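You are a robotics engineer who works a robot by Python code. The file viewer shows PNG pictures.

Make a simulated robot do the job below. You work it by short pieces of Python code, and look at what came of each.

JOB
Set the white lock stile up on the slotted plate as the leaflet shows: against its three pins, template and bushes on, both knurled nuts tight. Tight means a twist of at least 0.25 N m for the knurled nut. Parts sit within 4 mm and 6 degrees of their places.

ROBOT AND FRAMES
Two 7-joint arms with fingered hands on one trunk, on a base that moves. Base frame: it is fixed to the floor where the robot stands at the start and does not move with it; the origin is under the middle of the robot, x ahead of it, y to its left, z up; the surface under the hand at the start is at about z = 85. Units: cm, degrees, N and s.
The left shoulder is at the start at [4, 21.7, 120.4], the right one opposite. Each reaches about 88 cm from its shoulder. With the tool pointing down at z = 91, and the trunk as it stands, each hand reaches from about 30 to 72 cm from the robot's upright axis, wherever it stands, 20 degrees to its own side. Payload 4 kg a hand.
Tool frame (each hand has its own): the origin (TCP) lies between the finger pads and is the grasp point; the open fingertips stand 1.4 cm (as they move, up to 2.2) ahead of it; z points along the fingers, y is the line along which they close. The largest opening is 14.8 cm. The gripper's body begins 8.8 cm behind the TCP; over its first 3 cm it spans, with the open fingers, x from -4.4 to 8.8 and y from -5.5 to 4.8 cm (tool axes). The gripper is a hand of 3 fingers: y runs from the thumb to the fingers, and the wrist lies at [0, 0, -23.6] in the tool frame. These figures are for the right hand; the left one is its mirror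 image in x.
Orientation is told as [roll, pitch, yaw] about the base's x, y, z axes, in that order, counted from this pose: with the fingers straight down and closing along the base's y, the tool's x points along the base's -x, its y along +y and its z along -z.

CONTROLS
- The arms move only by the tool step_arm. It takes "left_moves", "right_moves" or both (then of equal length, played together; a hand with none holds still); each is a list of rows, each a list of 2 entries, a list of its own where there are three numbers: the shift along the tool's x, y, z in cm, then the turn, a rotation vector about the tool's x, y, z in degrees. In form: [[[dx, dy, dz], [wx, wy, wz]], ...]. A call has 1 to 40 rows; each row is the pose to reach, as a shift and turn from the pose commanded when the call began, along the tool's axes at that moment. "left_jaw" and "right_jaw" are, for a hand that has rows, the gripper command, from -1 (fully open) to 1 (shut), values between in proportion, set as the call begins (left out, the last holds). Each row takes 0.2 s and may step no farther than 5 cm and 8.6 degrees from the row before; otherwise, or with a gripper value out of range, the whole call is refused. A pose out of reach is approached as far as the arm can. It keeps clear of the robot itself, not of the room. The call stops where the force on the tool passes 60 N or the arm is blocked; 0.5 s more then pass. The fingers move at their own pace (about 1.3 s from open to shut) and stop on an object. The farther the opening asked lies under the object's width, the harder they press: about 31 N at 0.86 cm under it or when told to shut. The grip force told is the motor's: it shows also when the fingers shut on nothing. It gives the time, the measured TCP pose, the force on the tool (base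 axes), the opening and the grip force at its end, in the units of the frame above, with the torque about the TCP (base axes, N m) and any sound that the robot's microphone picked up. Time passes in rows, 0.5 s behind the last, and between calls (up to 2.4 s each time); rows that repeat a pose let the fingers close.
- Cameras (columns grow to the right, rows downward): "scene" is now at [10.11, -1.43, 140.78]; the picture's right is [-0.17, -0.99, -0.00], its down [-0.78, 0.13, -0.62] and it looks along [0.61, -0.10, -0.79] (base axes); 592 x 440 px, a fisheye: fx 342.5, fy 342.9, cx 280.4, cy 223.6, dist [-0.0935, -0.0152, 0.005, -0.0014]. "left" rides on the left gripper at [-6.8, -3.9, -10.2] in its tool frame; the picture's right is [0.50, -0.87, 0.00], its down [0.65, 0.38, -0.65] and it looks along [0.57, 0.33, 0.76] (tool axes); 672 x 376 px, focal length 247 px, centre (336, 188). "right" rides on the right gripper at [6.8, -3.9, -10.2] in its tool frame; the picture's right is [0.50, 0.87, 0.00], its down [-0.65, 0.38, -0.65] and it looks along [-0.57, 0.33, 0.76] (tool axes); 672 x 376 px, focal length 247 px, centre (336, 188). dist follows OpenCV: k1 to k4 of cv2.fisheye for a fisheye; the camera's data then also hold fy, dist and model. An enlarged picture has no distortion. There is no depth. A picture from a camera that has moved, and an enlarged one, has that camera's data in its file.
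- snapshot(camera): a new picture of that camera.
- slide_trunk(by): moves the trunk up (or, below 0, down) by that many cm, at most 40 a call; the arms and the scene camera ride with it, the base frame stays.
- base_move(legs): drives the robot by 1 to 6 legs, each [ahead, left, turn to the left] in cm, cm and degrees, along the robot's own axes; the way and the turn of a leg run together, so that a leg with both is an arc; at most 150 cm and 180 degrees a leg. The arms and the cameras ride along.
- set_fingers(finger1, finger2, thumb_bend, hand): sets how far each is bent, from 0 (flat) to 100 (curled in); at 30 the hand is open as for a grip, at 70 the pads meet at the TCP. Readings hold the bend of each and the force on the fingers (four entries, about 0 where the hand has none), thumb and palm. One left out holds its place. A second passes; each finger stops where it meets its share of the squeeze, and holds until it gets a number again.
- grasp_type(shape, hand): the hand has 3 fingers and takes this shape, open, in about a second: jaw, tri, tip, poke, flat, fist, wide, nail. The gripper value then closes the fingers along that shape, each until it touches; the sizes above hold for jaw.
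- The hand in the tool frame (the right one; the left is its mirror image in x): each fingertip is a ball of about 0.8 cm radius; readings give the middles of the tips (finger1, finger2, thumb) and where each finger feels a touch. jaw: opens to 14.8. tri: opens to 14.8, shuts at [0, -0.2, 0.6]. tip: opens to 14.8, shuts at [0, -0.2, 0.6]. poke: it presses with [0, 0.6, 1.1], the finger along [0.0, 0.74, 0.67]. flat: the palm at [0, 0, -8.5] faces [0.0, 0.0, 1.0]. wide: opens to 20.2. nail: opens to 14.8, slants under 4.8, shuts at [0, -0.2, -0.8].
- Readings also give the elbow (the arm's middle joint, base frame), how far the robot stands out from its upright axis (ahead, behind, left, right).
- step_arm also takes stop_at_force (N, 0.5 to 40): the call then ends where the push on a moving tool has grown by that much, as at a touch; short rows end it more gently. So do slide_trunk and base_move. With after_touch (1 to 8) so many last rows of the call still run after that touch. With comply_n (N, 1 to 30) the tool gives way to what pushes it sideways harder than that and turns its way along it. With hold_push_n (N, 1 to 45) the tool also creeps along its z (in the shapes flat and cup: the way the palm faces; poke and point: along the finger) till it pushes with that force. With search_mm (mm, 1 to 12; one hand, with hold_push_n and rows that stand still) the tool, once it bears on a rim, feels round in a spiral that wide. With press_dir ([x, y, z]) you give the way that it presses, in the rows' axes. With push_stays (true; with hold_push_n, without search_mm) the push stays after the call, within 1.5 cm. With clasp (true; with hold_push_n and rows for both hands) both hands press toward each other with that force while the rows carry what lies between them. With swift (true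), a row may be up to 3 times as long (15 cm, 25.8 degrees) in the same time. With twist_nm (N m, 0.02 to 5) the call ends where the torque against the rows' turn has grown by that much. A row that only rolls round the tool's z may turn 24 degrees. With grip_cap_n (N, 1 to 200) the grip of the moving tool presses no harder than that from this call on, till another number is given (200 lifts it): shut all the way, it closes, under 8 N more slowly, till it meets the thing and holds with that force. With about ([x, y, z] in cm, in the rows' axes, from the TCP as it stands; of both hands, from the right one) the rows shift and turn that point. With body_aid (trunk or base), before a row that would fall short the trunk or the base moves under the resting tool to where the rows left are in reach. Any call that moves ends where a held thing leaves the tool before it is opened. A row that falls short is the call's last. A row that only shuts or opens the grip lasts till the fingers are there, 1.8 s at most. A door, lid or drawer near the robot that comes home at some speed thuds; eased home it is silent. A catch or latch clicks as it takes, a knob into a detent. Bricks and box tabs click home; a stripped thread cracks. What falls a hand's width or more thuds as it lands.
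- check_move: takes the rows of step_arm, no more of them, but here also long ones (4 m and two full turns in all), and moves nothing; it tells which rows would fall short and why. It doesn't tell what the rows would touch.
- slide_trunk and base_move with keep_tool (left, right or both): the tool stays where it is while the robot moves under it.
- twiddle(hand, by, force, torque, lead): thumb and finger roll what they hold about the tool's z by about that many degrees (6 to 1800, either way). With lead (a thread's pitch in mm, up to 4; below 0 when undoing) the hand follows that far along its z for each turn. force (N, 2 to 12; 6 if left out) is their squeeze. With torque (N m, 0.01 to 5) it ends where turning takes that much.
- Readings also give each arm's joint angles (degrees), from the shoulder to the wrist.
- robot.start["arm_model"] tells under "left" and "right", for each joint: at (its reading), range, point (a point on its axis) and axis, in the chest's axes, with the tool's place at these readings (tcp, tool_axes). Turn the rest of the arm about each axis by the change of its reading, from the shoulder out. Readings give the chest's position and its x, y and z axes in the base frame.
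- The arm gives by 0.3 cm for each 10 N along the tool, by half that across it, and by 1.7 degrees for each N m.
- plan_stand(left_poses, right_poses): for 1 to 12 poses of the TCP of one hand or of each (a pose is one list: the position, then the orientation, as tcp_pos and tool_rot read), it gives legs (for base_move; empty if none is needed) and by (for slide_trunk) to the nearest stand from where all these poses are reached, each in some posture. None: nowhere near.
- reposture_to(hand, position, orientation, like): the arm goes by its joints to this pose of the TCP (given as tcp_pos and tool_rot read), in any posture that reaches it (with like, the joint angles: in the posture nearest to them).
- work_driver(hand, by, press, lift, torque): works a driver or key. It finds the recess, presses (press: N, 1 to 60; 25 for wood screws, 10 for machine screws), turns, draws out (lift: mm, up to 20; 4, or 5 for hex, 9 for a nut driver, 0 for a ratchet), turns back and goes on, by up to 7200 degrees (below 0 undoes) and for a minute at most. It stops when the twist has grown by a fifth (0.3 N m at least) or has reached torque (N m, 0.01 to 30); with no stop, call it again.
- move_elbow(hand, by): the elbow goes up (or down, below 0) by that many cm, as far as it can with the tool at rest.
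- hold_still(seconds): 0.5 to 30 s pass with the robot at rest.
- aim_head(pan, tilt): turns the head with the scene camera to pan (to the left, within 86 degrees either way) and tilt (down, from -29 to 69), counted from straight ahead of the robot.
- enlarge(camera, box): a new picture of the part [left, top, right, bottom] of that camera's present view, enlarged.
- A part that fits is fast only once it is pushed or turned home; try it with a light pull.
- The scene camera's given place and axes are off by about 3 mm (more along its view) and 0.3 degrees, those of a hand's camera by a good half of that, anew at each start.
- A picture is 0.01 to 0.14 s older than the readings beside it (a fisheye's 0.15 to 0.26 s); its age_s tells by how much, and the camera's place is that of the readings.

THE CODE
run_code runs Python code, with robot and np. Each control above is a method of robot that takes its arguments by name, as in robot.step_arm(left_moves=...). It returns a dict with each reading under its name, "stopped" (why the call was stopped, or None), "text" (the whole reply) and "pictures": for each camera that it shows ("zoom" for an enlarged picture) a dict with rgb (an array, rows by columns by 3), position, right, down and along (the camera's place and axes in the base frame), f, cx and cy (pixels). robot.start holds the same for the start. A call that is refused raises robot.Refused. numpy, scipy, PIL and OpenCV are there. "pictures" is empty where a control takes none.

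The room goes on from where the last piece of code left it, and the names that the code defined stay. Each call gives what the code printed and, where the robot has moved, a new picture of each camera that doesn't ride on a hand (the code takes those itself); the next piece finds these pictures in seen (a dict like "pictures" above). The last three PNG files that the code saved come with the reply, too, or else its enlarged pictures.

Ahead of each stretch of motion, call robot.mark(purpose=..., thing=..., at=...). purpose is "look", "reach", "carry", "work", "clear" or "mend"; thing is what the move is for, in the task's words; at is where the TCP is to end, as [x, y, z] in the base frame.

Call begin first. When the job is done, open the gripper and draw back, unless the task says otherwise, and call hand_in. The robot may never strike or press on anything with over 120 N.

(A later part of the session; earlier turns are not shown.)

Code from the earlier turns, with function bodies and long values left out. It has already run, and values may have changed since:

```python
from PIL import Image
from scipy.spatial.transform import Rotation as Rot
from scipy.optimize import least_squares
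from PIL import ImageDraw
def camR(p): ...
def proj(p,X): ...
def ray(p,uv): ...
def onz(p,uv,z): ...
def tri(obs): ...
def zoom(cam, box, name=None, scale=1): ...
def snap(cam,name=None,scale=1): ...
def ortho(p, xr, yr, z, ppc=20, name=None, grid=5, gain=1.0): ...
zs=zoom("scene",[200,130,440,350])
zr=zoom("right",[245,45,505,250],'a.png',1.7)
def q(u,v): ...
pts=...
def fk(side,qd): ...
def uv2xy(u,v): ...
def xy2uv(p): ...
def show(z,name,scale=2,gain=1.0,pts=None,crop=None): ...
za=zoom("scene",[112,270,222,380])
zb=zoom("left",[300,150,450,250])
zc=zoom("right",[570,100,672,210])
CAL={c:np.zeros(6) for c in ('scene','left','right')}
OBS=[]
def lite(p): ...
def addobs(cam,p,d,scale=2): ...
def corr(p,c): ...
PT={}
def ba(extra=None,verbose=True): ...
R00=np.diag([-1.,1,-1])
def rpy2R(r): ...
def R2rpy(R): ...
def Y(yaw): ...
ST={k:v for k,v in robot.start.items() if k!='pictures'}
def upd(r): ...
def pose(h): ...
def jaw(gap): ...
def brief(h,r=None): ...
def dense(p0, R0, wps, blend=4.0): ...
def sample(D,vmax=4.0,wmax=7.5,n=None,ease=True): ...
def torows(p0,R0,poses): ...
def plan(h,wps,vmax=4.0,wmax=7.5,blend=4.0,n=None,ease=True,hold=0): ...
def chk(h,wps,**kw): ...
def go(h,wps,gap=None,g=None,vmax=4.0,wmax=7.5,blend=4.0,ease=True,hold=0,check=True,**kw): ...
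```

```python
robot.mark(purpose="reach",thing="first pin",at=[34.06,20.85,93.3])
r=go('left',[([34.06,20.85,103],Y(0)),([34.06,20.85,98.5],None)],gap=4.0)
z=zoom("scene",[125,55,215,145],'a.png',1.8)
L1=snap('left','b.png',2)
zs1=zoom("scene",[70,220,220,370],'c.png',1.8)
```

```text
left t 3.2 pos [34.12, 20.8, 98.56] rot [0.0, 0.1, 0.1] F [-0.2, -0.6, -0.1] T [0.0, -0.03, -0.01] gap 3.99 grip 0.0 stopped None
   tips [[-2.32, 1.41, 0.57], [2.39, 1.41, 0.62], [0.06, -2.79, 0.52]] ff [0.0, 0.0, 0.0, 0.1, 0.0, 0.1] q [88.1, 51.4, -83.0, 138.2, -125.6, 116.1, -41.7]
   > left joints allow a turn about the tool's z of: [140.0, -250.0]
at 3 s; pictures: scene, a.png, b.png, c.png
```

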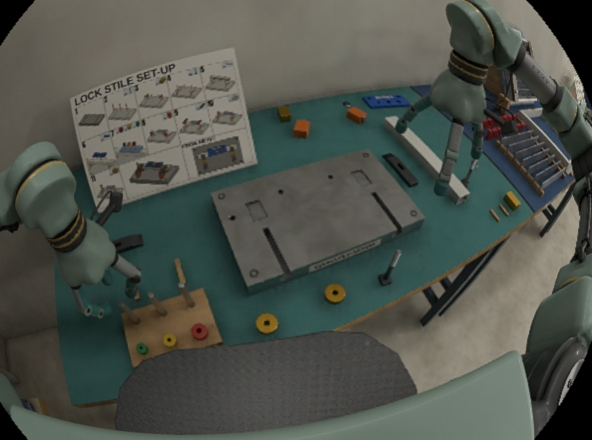

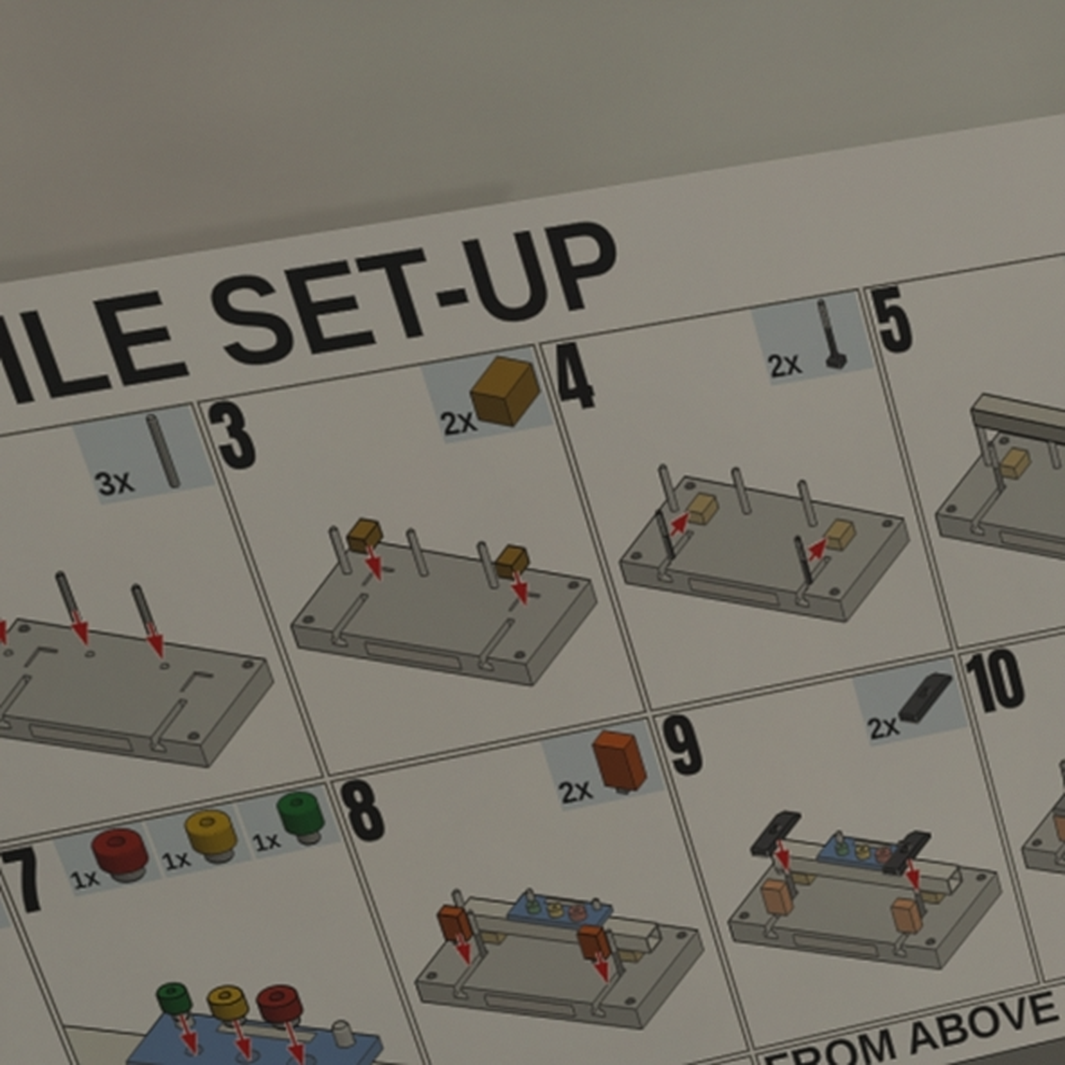

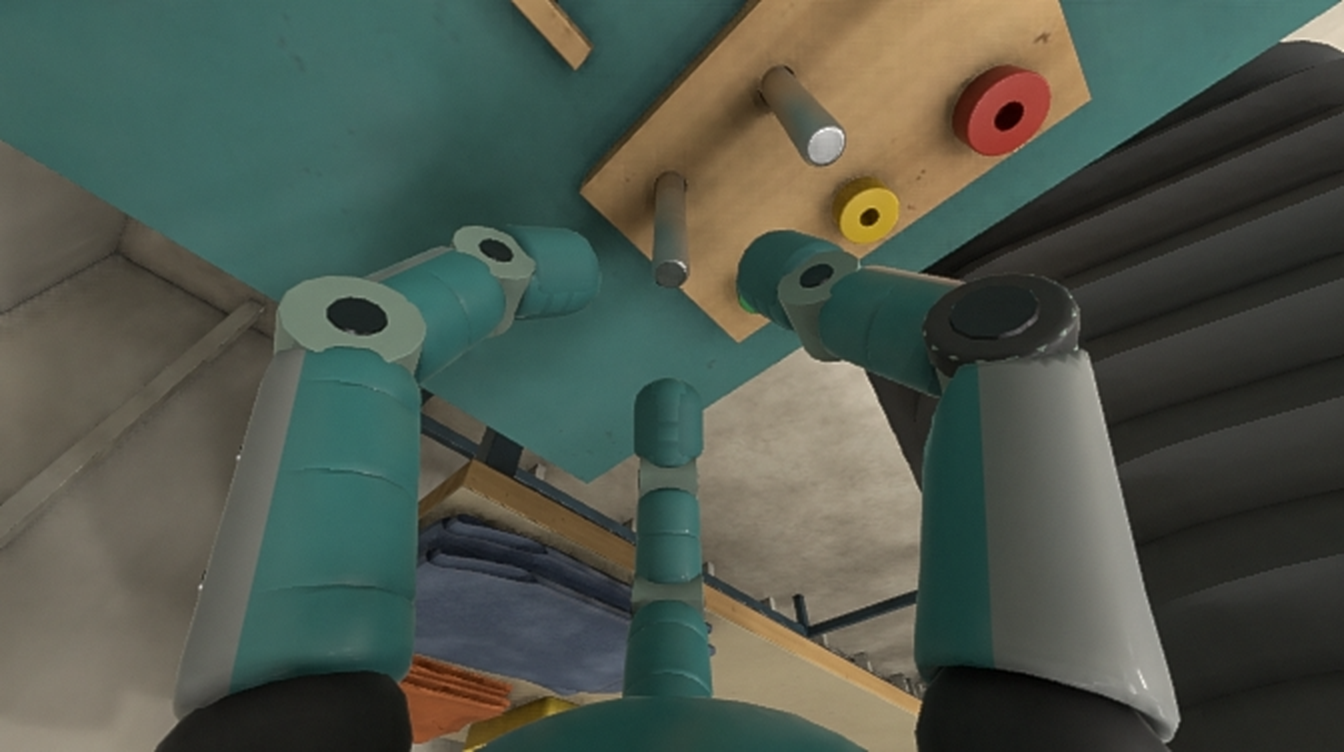

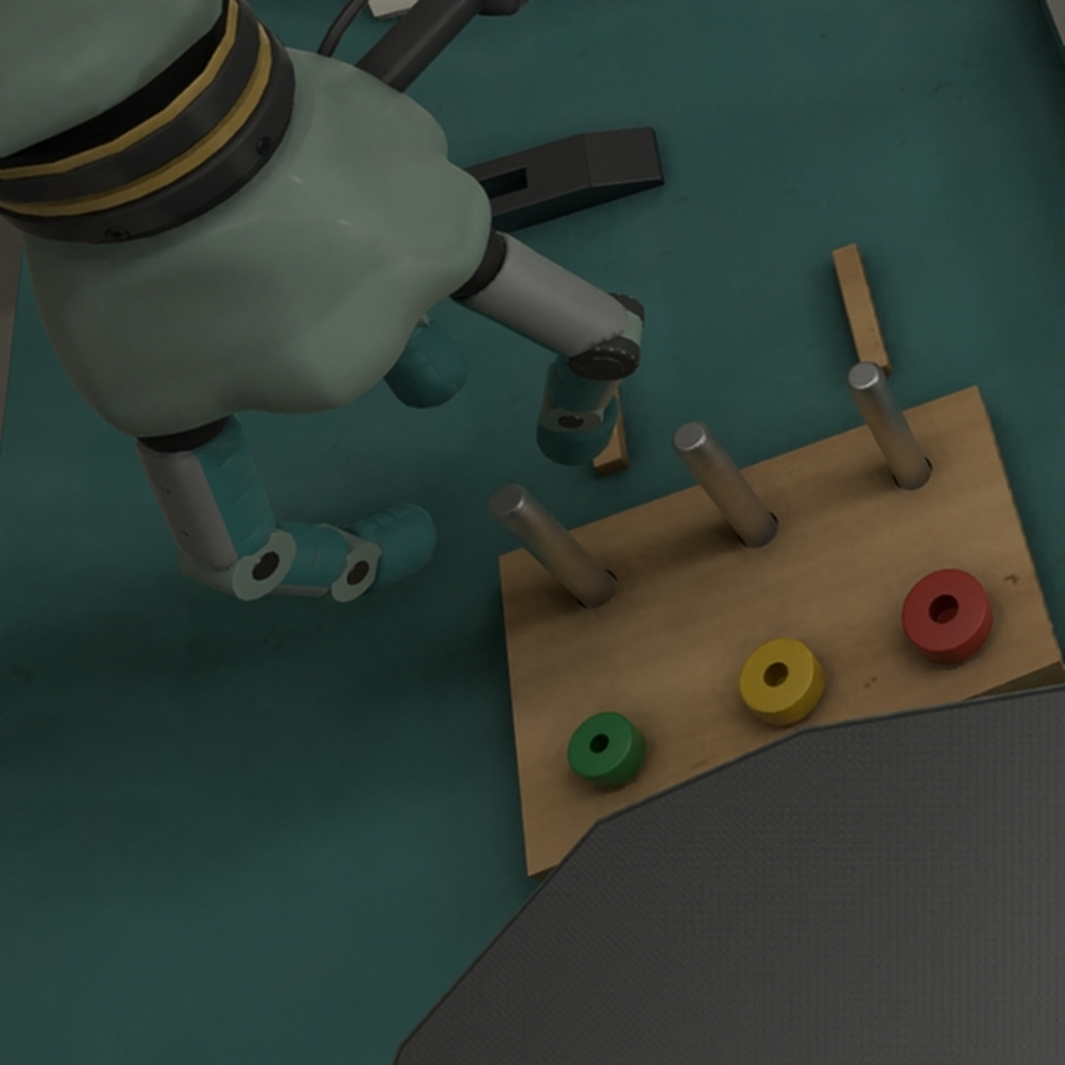

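```python
zl=zoom("left",[270,0,560,160]); show(zl,'a.png',2,1.0)
addobs('left',L1,dict(p3t=(672,272),p2t=(825,145),bY=(870,215),bR=(1009,115),wFL=(580,192),wNL=(739,343),wNR=(1091,98),knot=(1043,38)))
ba()
print({n:PT[n] for n in ('p3t','p2t','p1t','h1','h2','h3')})
p,R=pose('left')
def fpos(ang,r,z,w): 
    a=np.radians(ang); return p+R@np.array([r*np.cos(a)-w*np.sin(a),r*np.sin(a)+w*np.cos(a),z])
cL=corr(L1,CAL['left']); cS=corr(zs1,CAL['scene'])
for nm,(a,b,c,d) in dict(knuckle=((993,311),(356,315),(604,356),(266,567)),distal=((816,275),(496,250),(570,421),(358,570))).items():
    def f(x):
        r,z,w=x
        return np.concatenate([proj(cL,fpos(270,r,z,-w))[0]-np.array(a)/2, proj(cL,fpos(150,r,z,w))[0]-np.array(b)/2, (proj(cS,fpos(270,r,z,w))[0]-np.array(c)/1.799),(proj(cS,fpos(30,r,z,-w))[0]-np.array(d)/1.799)])
    s=least_squares(f,[4,-3,1]); print(nm,s.x,s.fun)
print(ST['left_bend'])
```

```text
rms 0.02443079026455932 worst [('right', 'cFL', np.float64(0.113)), ('left', 'p3t', np.float64(0.053)), ('scene', 'cFL', np.float64(0.051)), ('left', 'knot', np.float64(0.05))]
scene [ 0.036 -0.545 -0.519 -0.176 -0.101 -0.178]
left [-0.043 -0.008  0.488 -0.009  0.113 -0.114]
right [-0.057 -0.013 -0.017  0.032 -0.108  0.034]
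{'p3t': array([33.952, 20.909, 94.871]), 'p2t': array([35.23 , 15.566, 94.822]), 'p1t': array([36.509, 10.193, 94.826]), 'h1': array([53.614,  1.022, 88.942]), 'h2': array([59.039, -9.672, 88.932]), 'h3': array([ 61.791, -21.368,  88.937])}
knuckle [ 5.616 -4.191  0.806] [-1.414  3.633  0.356  0.984 -0.765  7.73  -4.146  5.152]
distal [ 4.11  -1.814  1.165] [ 9.876 -5.072  7.323  7.053  3.664  4.706  1.117 -4.561]
[59.0, 59.0, 59.0]
at 3 s; pictures: a.png
```

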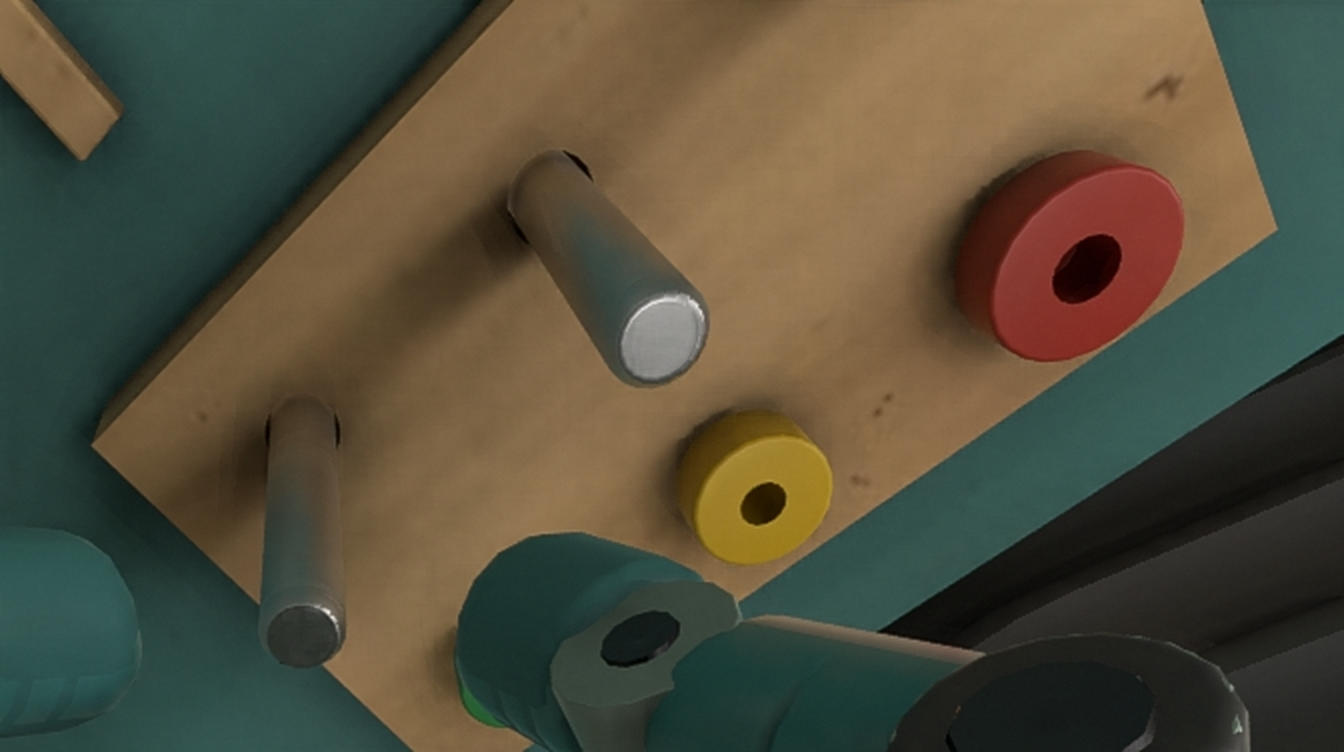

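```python
r=go('left',[([33.97,20.9,95.5],Y(-28)),([33.97,20.9,92.1],None)],gap=3.2,vmax=2,blend=1.5)
L2=zoom('left',[220,40,460,260]); show(L2,'a.png')
r=go('left',[(pose('left')[0],None)],g=1.0,hold=2)
L3=zoom('left',[220,40,460,260]); show(L3,'b.png')
print(r['text'])
```

```text
left t 5.2 pos [33.95, 20.96, 92.11] rot [0.2, 0.2, -28.1] F [-0.5, -0.1, -0.8] T [0.0, 0.0, 0.0] gap 3.18 grip 0.2 stopped None
   tips [[-2.1, 1.2, 0.53], [2.05, 1.21, 0.58], [0.0, -2.44, 0.61]] ff [0.0, 0.0, 0.0, 0.0, 0.1, 0.1] q [83.5, 51.7, -92.9, 138.0, -132.6, 106.4, -65.3]
   > left joints allow a turn about the tool's z of: [130.0, -270.0]
left t 7.2 pos [33.94, 20.95, 92.07] rot [0.2, 0.2, -28.1] F [-0.8, 0.3, -1.1] T [-0.01, 0.02, -0.06] gap 0.81 grip 30.9 stopped None
   tips [[-0.95, 0.64, 0.61], [1.02, 0.65, 0.54], [-0.03, -0.84, 0.4]] ff [26.7, 26.9, 0.0, 0.0, 27.5, 0.0] q [83.4, 51.7, -92.9, 138.0, -132.7, 106.4, -65.2]
   > left_mean force: [-0.06, -0.11, 0.09]
   > left_touch: [[-0.66, 0.48, 0.49], [0.6, 0.46, 0.46], [0.02, -0.3, 0.48]]
   > left joints allow a turn about the tool's z of: [130.0, -270.0]
t: 7.2
left_tcp_pos: [33.94, 20.95, 92.07]
left_tool_rot: [0.2, 0.2, -28.1]
left_ft_force: [-0.8, 0.3, -1.1]
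left_mean force: [-0.06, -0.11, 0.09]
left_wrist_torque: [-0.01, 0.02, -0.06]
left_finger_gap: 0.81
left_grip_force: 30.9
left_shape: jaw
left_bend: [69.0, 69.0, 69.0]
left_finger forces: [26.7, 26.9, 0.0, 0.0, 27.5, 0.0]
left_fingertips: [[-0.95, 0.64, 0.61], [1.02, 0.65, 0.54], [-0.03, -0.84, 0.4]]
left_touch: [[-0.66, 0.48, 0.49], [0.6, 0.46, 0.46], [0.02, -0.3, 0.48]]
left_joint angles: [83.4, 51.7, -92.9, 138.0, -132.7, 106.4, -65.2]
left_elbow: [28.92, 48.42, 117.24]
right_tcp_pos: [43.69, -32.93, 110.52]
right_tool_rot: [0.1, 0.1, 0.0]
right_ft_force: [0.2, 0.8, -0.4]
right_mean force: [-0.04, -0.05, 0.01]
right_wrist_torque: [-0.02, -0.04, 0.0]
right_finger_gap: 14.81
right_grip_force: 0.0
right_shape: jaw
right_bend: [30.0, 30.0, 30.0]
right_finger forces: [0.0, 0.0, 0.0, 0.1, 0.0, 0.0]
right_fingertips: [[7.14, 4.14, 0.56], [-7.15, 4.06, 0.54], [0.01, -8.27, 0.56]]
right_joint angles: [102.2, 59.5, -79.9, 108.4, -128.8, 136.8, 89.7]
right_elbow: [24.78, -51.65, 125.74]
left joints allow a turn about the tool's z of: [130.0, -270.0]
trunk travel left (down, up): [-37.5, 13.1]
robot x, y, heading: [-0.05, 0.03, 0.0]
stands out: [52.0, 27.6, 54.9, 58.8]
chest position: [0.37, -0.19, 120.38]
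chest axes: [[1.0, 0.0, -0.0039], [0.0, 1.0, 0.0004], [0.0039, -0.0004, 1.0]]
head pan, tilt: [-9.6, 51.6]
at 7 s; pictures: scene, a.png, b.png
```

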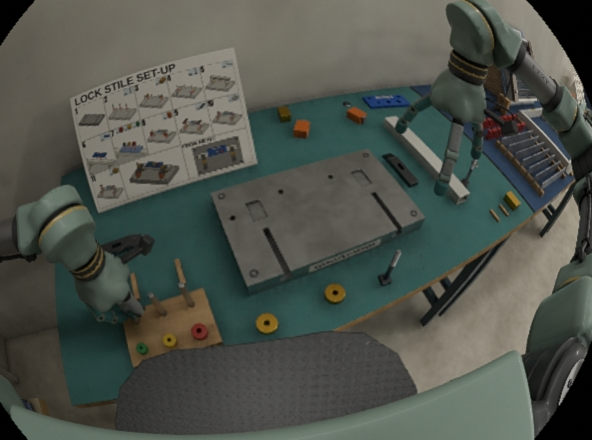

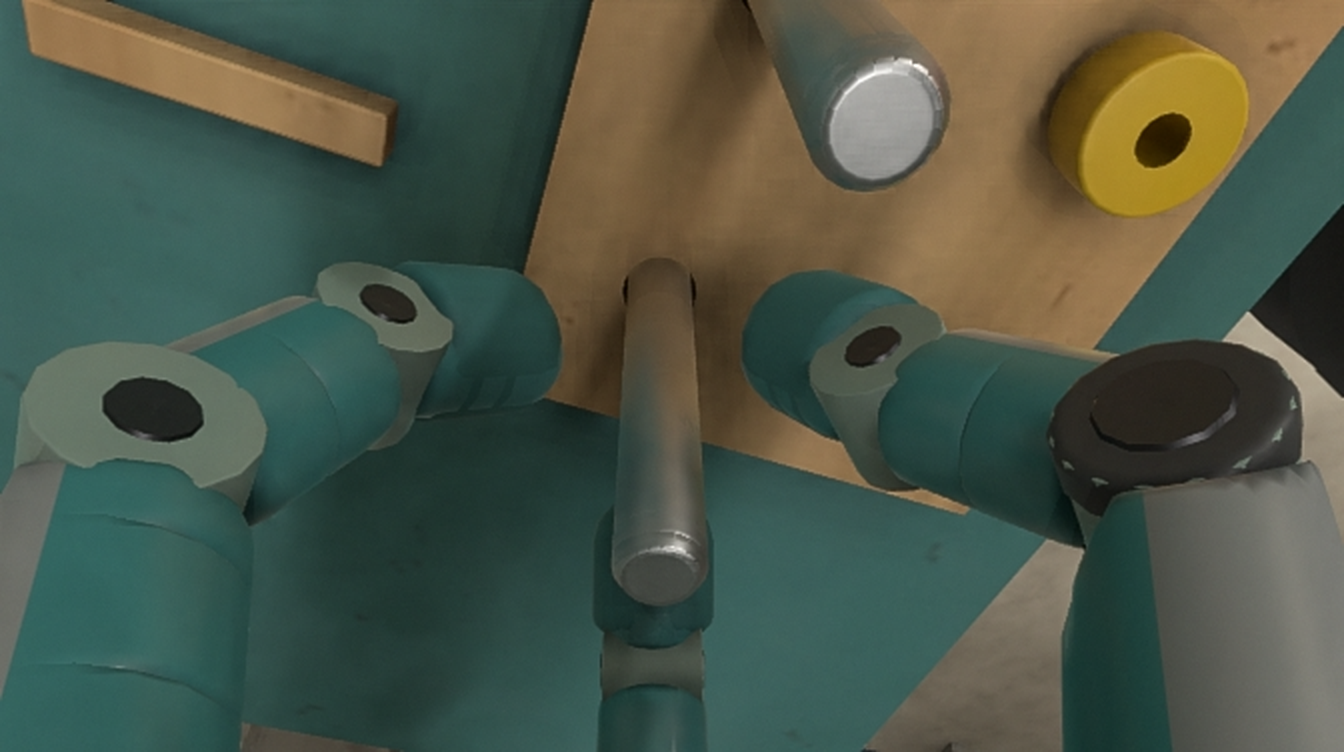

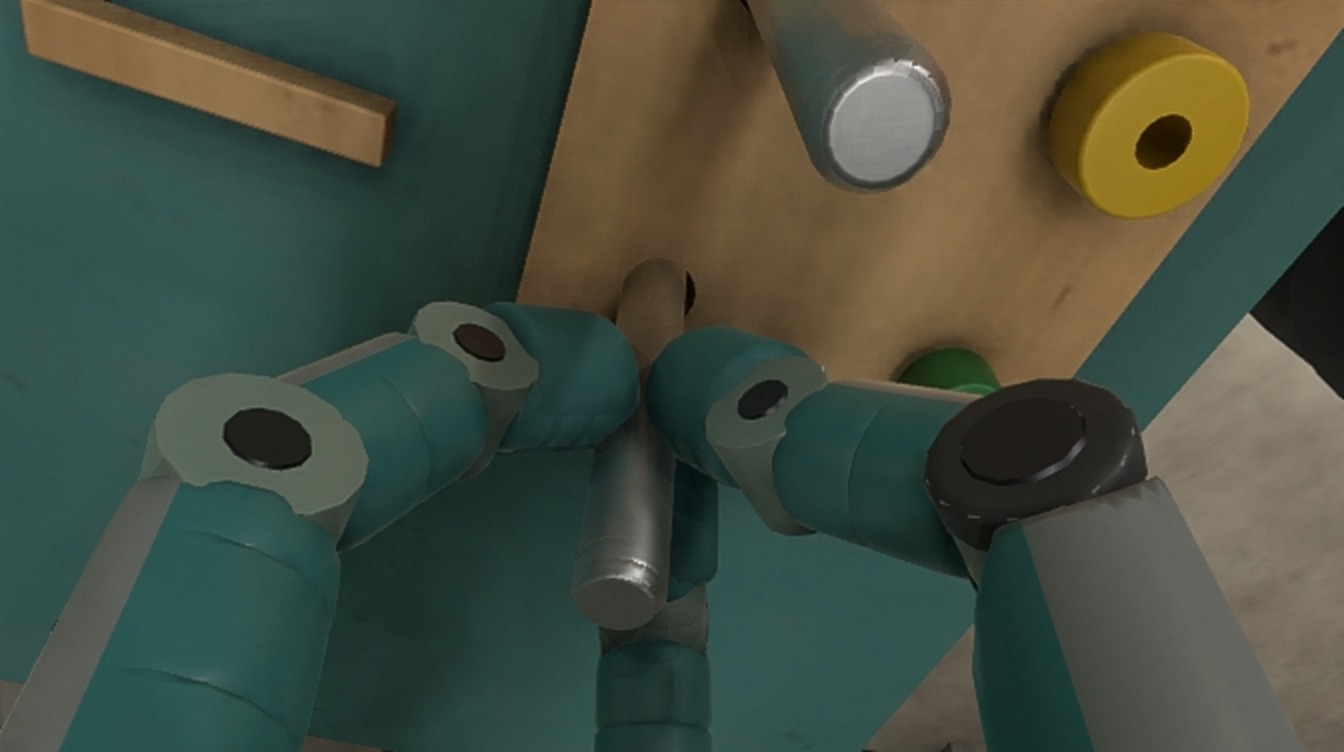

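```python
addobs('left',L2,dict(p3t=(659,572),p2t=(882,122),bY=(1163,140),wNL=(966,514)))
ba()
robot.mark(purpose="carry",thing="first pin",at=[53.5,0.7,94])
r=go('left',[([33.94,20.95,99.0],None),([40,20,99.5],None),([53.45,0.75,99.0],None),([53.45,0.75,97.3],None)],vmax=3,blend=2)
def zat(cam,X,half,name=None,scale=2,gain=1.0,pts=None):
    p=snap(cam); u,v=proj(corr(p,CAL[cam]),X)[0]
    H,W=p['rgb'].shape[:2]
    hw=half*(1 if cam=='scene' else 672/376)
    l=int(np.clip(u-hw,0,W-2*hw)); t=int(np.clip(v-half,0,H-2*half))
    z=zoom(cam,[l,t,l+2*hw,t+2*half])
    if name: show(dict(corr(z,CAL[cam]),rgb=z['rgb']),name,scale,gain,pts)
    return z
A=zat('scene',[53.6,1,94],40,'a.png',gain=1.4)
B=zat('left',[53.6,1,94],90,'b.png')
C=zat('right',[53.6,1,93],40,'c.png')
```

```text
rms 0.024952732011469105 worst [('right', 'cFL', np.float64(0.112)), ('left', 'knot', np.float64(0.052)), ('left', 'p3t', np.float64(0.049)), ('scene', 'cFL', np.float64(0.048))]
scene [ 0.155 -0.404 -0.571 -0.192 -0.084 -0.202]
left [ 0.142  0.046  0.601  0.004  0.128 -0.103]
right [-0.065 -0.163 -0.115  0.085 -0.1    0.017]
left t 11.4 pos [53.33, 0.86, 97.55] rot [0.3, 0.2, -28.1] F [-0.3, -0.5, -0.4] T [0.03, 0.03, -0.02] gap 0.82 grip 30.9 stopped None
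   tips [[-0.95, 0.64, 0.61], [1.02, 0.65, 0.54], [0.04, -0.74, 0.33]] ff [29.0, 29.1, 0.1, 0.0, 24.8, 0.0] q [92.6, 11.5, -91.7, 81.4, -122.3, 108.3, -82.8]
   > left_touch: [[-0.58, 0.44, 0.48], [0.58, 0.45, 0.49], [-0.02, -0.32, 0.54]]
   > left joints allow a turn about the tool's z of: [90.0, -280.0]
at 11 s; pictures: scene, a.png, b.png, c.png
```

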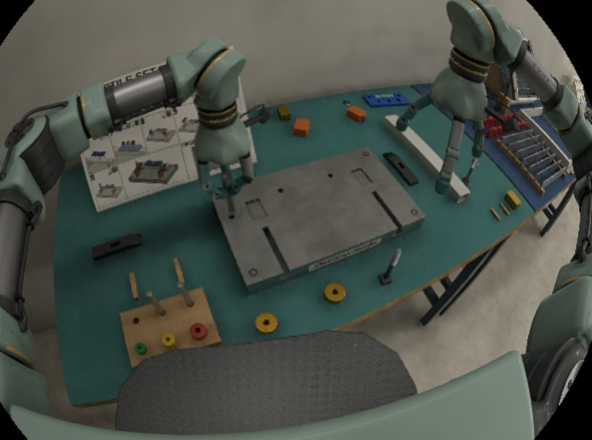

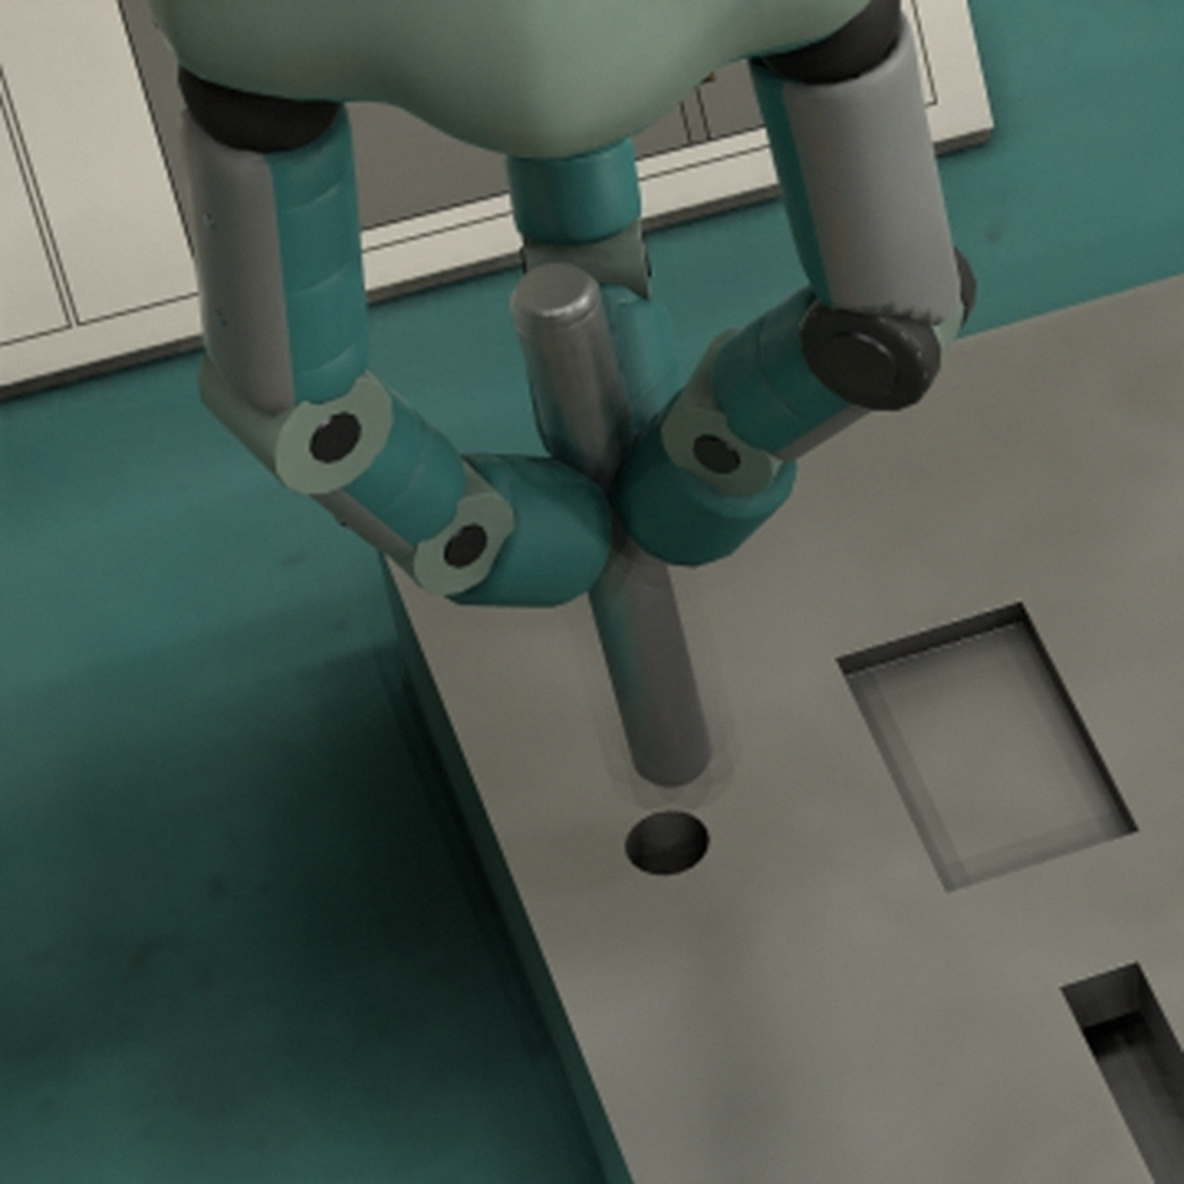

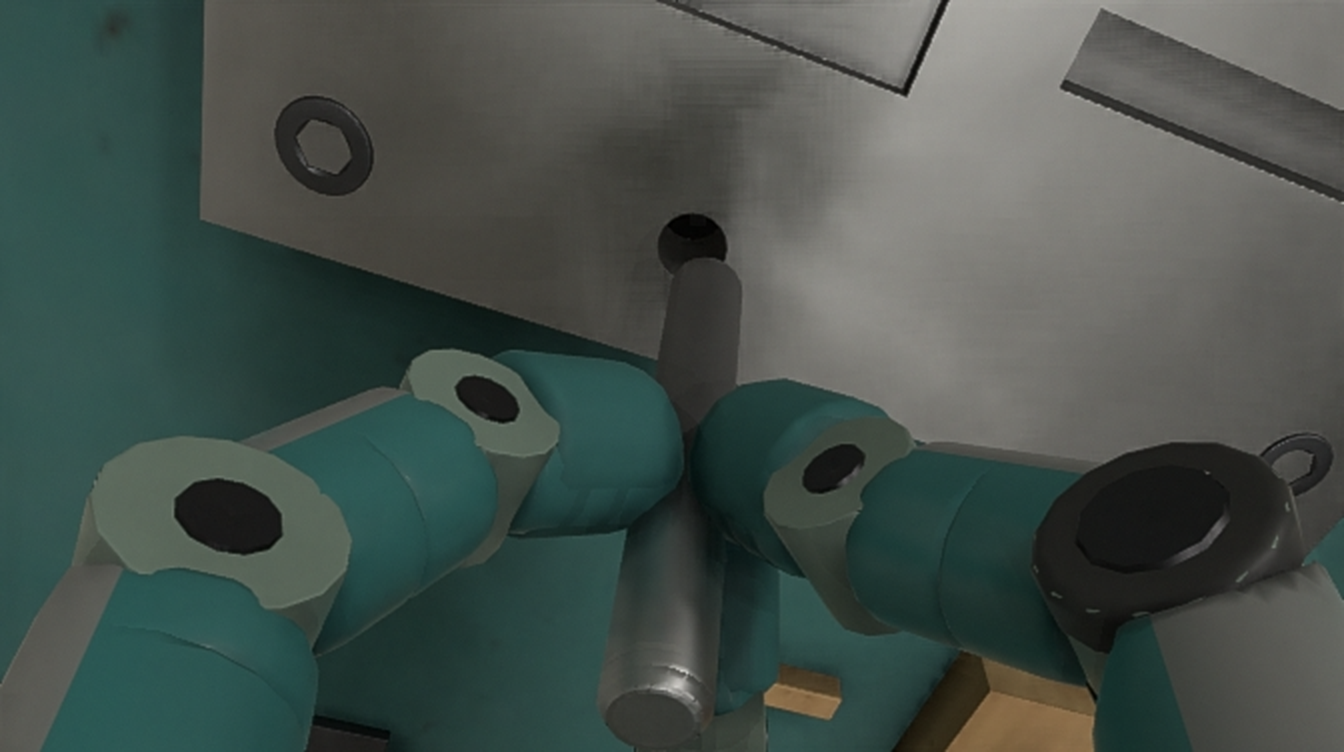

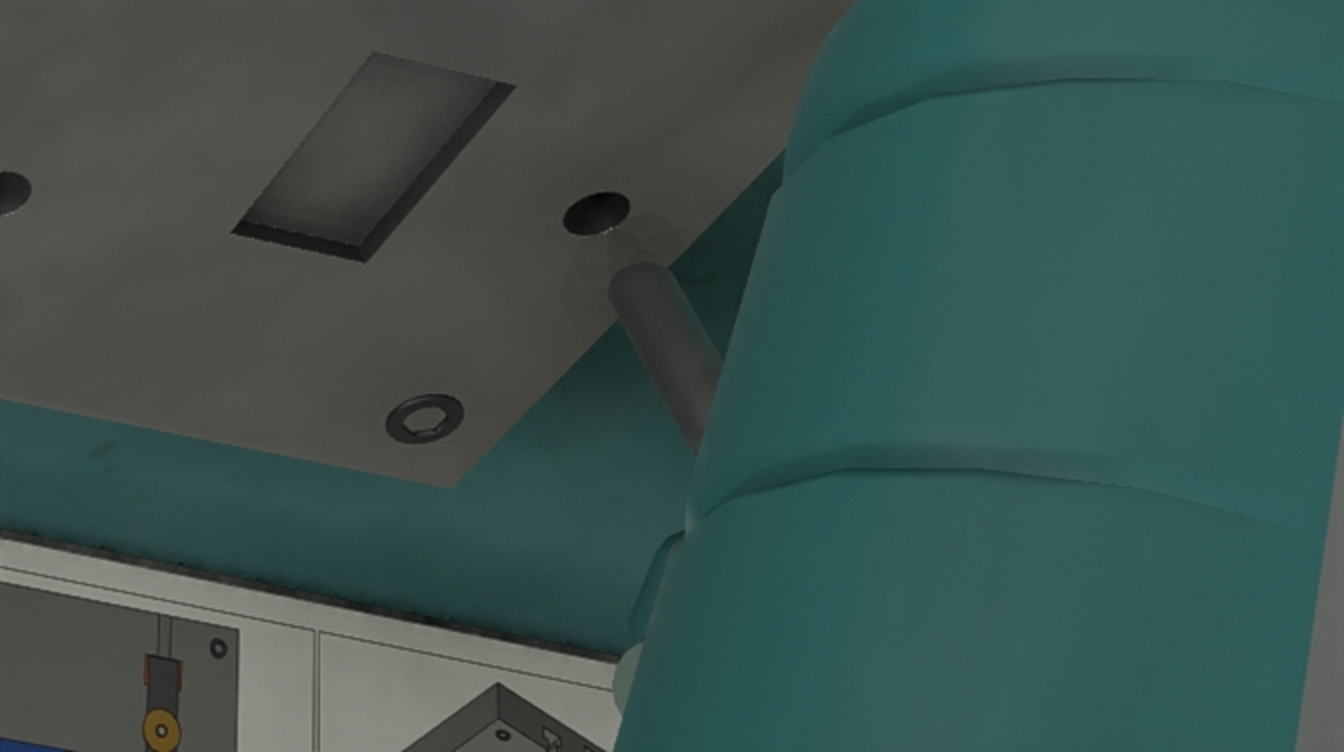

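```python
addobs('scene',A,dict(h1=(667.5,843),pkL_FL=(836,659),pkL_FR=(1022,602),pkL_NR=(1138,830),pkL_NL=(949,891),slL_L=(1061,988),slL_R=(1138,963)))
addobs('left',B,dict(h1=(692,246),sFL=(324,146),cFL=(200,219),pkL_NL=(907,96),slL_L=(1060,87),slL_R=(1102,8)))
addobs('right',C,dict(h1=(597,214),sFL=(425,419),cFL=(454,487),pkL_FL=(367,262),pkL_FR=(230,233),pkL_NL=(516,86),pkL_NR=(374,52)))
ba()
def anchor(cam,p,uv,X,scale=2):
    c=corr(p,CAL[cam]); o,d=ray(c,(uv[0]/scale,uv[1]/scale)); X=np.array(X)
    c['position']=X-d*((X-o)@d); return c
def h2(uv): return (uv[0]/2,uv[1]/2)
H=PT['h1']
cA=anchor('scene',A,(667.5,843),H);cB=anchor('left',B,(692,246),H);cC=anchor('right',C,(597,214),H)
top=tri([(cA,h2((555,290))),(cB,h2((652,718)))]); bot=tri([(cA,h2((671,753))),(cB,h2((706,291))),(cC,h2((640,285)))])
print(H,top,bot); ax=top[0]-bot[0]; print(np.linalg.norm(ax),np.degrees(ax[:2]/ax[2]),bot[0]-H)
for n in PT:
    if n[:2] in('pk','sl') or n[0]=='h': print(n,PT[n],xy2uv(PT[n]))
print('hole dia',np.linalg.norm(onz(cB,h2((657,246)),H[2])-onz(cB,h2((727,246)),H[2])),'pin dia',np.linalg.norm(onz(cB,h2((669,290)),bot[0][2])-onz(cB,h2((742,292)),bot[0][2])))
```

```text
rms 0.027390515609057923 worst [('right', 'cFL', np.float64(0.1)), ('left', 'cFL', np.float64(0.068)), ('left', 'knot', np.float64(0.063)), ('left', 'p3t', np.float64(0.059))]
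scene [ 0.147 -0.413 -0.536 -0.087 -0.094 -0.239]
left [ 0.113 -0.015  0.545 -0.034  0.156 -0.058]
right [-0.069 -0.066 -0.133  0.014 -0.141 -0.047]
[53.49   0.91  89.003] (array([ 53.645,   1.135, 100.446]), [0.036, 0.036]) (array([53.341,  0.635, 91.183]), [0.037, 0.027, 0.045])
9.281281906838192 [1.88  3.095] [-0.149 -0.275  2.18 ]
h1 [53.49   0.91  89.003] [-17.588   3.435]
h2 [58.944 -9.77  88.992] [-5.955  6.346]
h3 [ 61.712 -21.456  88.999] [6.054 6.415]
pkL_FL [56.778 -1.982 88.992] [-14.031   5.988]
pkL_FR [57.504 -5.017 89.007] [-10.91    6.012]
pkL_NL [51.816 -3.192 89.035] [-13.967   0.881]
pkL_NR [52.542 -6.179 89.024] [-10.894   0.916]
slL_L [49.735 -4.621 89.033] [-13.044  -1.469]
slL_R [50.011 -5.814 89.035] [-11.819  -1.468]
hole dia 1.279717298430752 pin dia 1.2127876845135814
at 11 s; pictures: none, as the robot has not moved
```

```python
def rot_between(a,b):
    a=np.array(a,float)/np.linalg.norm(a); b=np.array(b,float)/np.linalg.norm(b); c=np.cross(a,b); s=np.linalg.norm(c)
    return np.eye(3) if s<1e-9 else Rot.from_rotvec(c/s*np.arctan2(s,a@b)).as_matrix()
def moved(h,pt,dR,target):
    p,R=pose(h); return np.array(target,float)+dR@(p-np.array(pt)), dR@R
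dR=rot_between(ax,[0,0,1])
pn,Rn=moved('left',bot[0],dR,H+[0,0,0.6])
r=go('left',[(pn,Rn)],vmax=0.7,wmax=2); print(pn,R2rpy(Rn))
A=zat('scene',[53.6,1,94],40,'a.png',gain=1.4)
B=zat('left',[53.6,1,94],90,'b.png')
C=zat('right',[53.6,1,91],30,'c.png',gain=1.3)
```

```text
left t 12.8 pos [53.27, 0.74, 95.9] rot [3.6, -0.3, -28.1] F [-0.8, 0.2, -1.3] T [0.0, -0.03, 0.01] gap 0.85 grip 31.2 stopped None
   tips [[-0.95, 0.64, 0.61], [1.02, 0.65, 0.54], [0.04, -0.74, 0.33]] ff [29.3, 29.5, 0.0, 0.0, 24.5, 0.1] q [92.2, 10.1, -94.1, 82.5, -124.9, 107.9, -80.1]
   > left_touch: [[-0.63, 0.55, 0.55], [0.59, 0.38, 0.48], [-0.05, -0.31, 0.49]]
   > left joints allow a turn about the tool's z of: [90.0, -270.0]
[53.27   0.792 95.969] [  3.911  -0.001 -28.094]
at 13 s; pictures: scene, a.png, b.png, c.png
```

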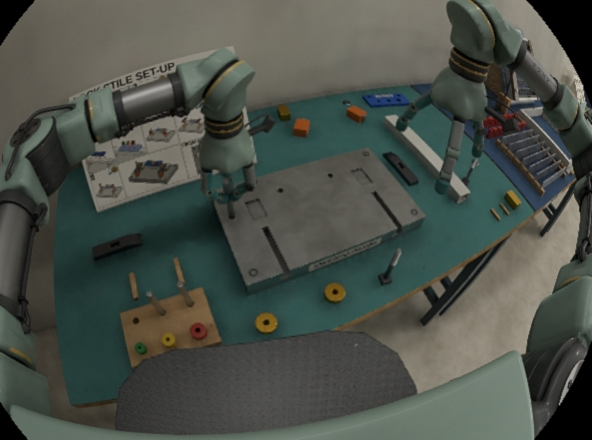

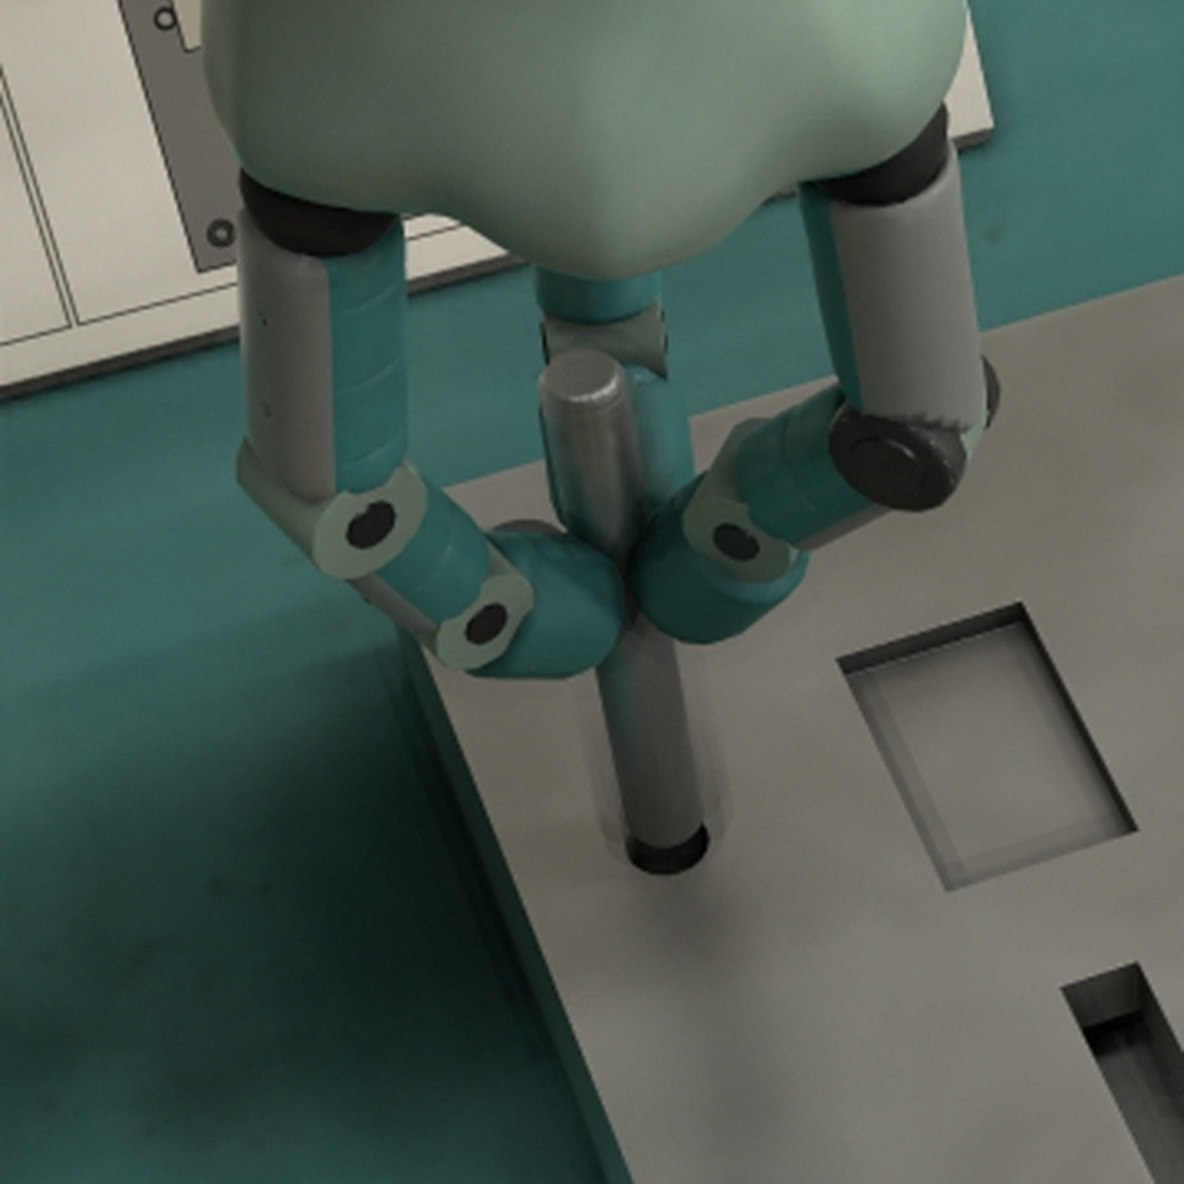

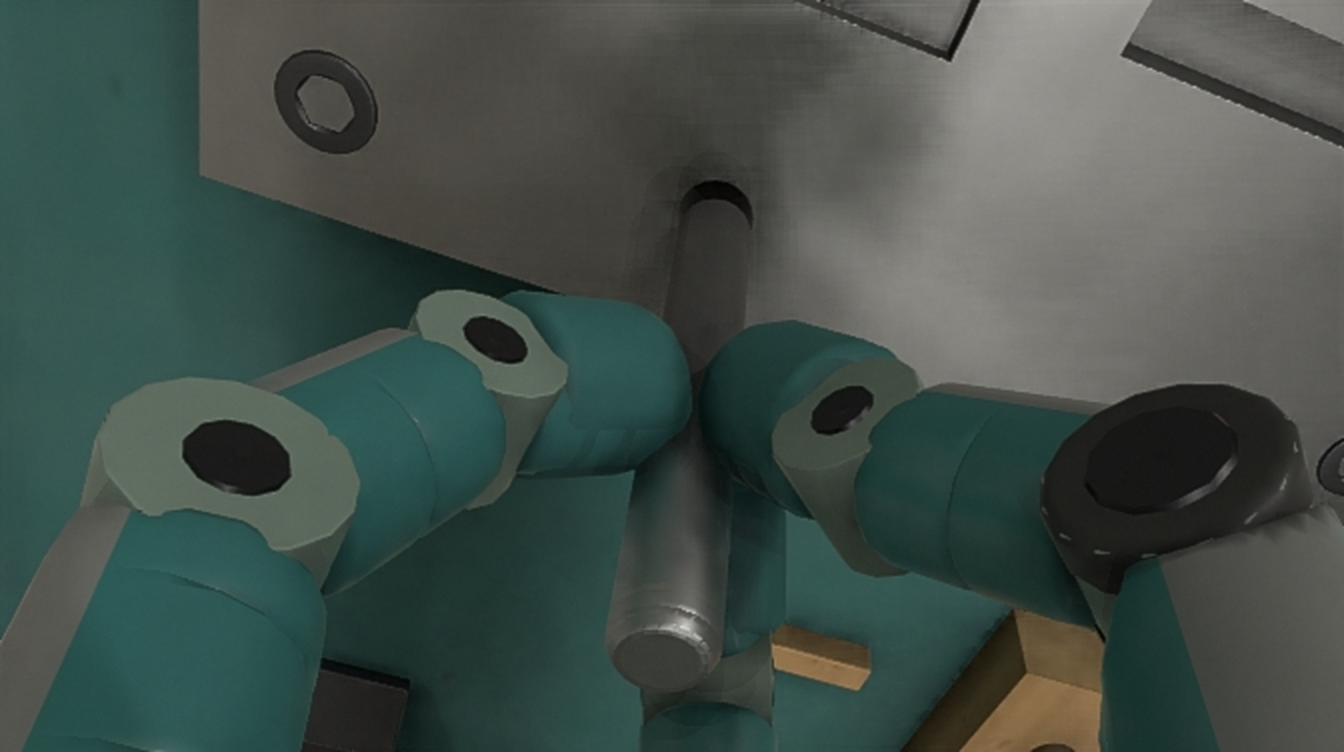

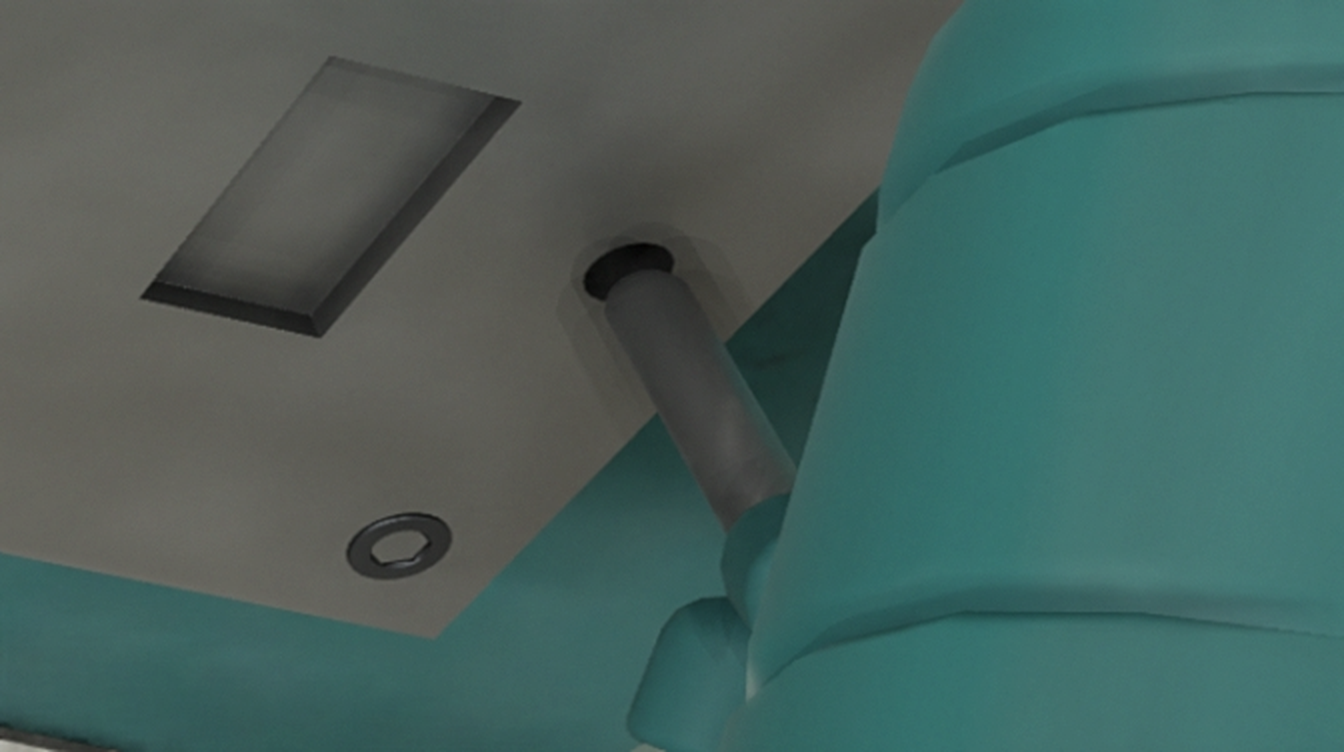

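```python
p,R=pose('left')
r=go('left',[(p+[0,0.02,-3.4],None)],vmax=0.4,ease=False,stop_at_force=7)
A=zat('scene',[53.6,1,93],40,'a.png',gain=1.4)
```

```text
left t 15.2 pos [53.2, 0.74, 93.59] rot [3.7, -0.3, -28.1] F [-0.4, 0.5, 1.8] T [0.02, 0.0, 0.0] gap 0.85 grip 31.1 stopped stopped in row 9 (left hand): the force on the tool changed by as much as was asked; the commanded pose now lies on the row's line, as far along as the tool got
   tips [[-0.95, 0.64, 0.61], [1.02, 0.65, 0.54], [0.02, -0.79, 0.35]] ff [30.6, 31.2, 0.0, 0.0, 23.7, 0.1] q [89.9, 9.9, -95.1, 82.0, -125.9, 105.6, -79.0]
   > left_touch: [[-0.62, 0.51, 0.57], [0.61, 0.4, 0.53], [0.04, -0.29, 0.39]]
   > left joints allow a turn about the tool's z of: [100.0, -270.0]
   > stopped in row 9 (left hand): the force on the tool changed by as much as was asked; the commanded pose now lies on the row's line, as far along as the tool got
at 15 s; pictures: scene, a.png
```

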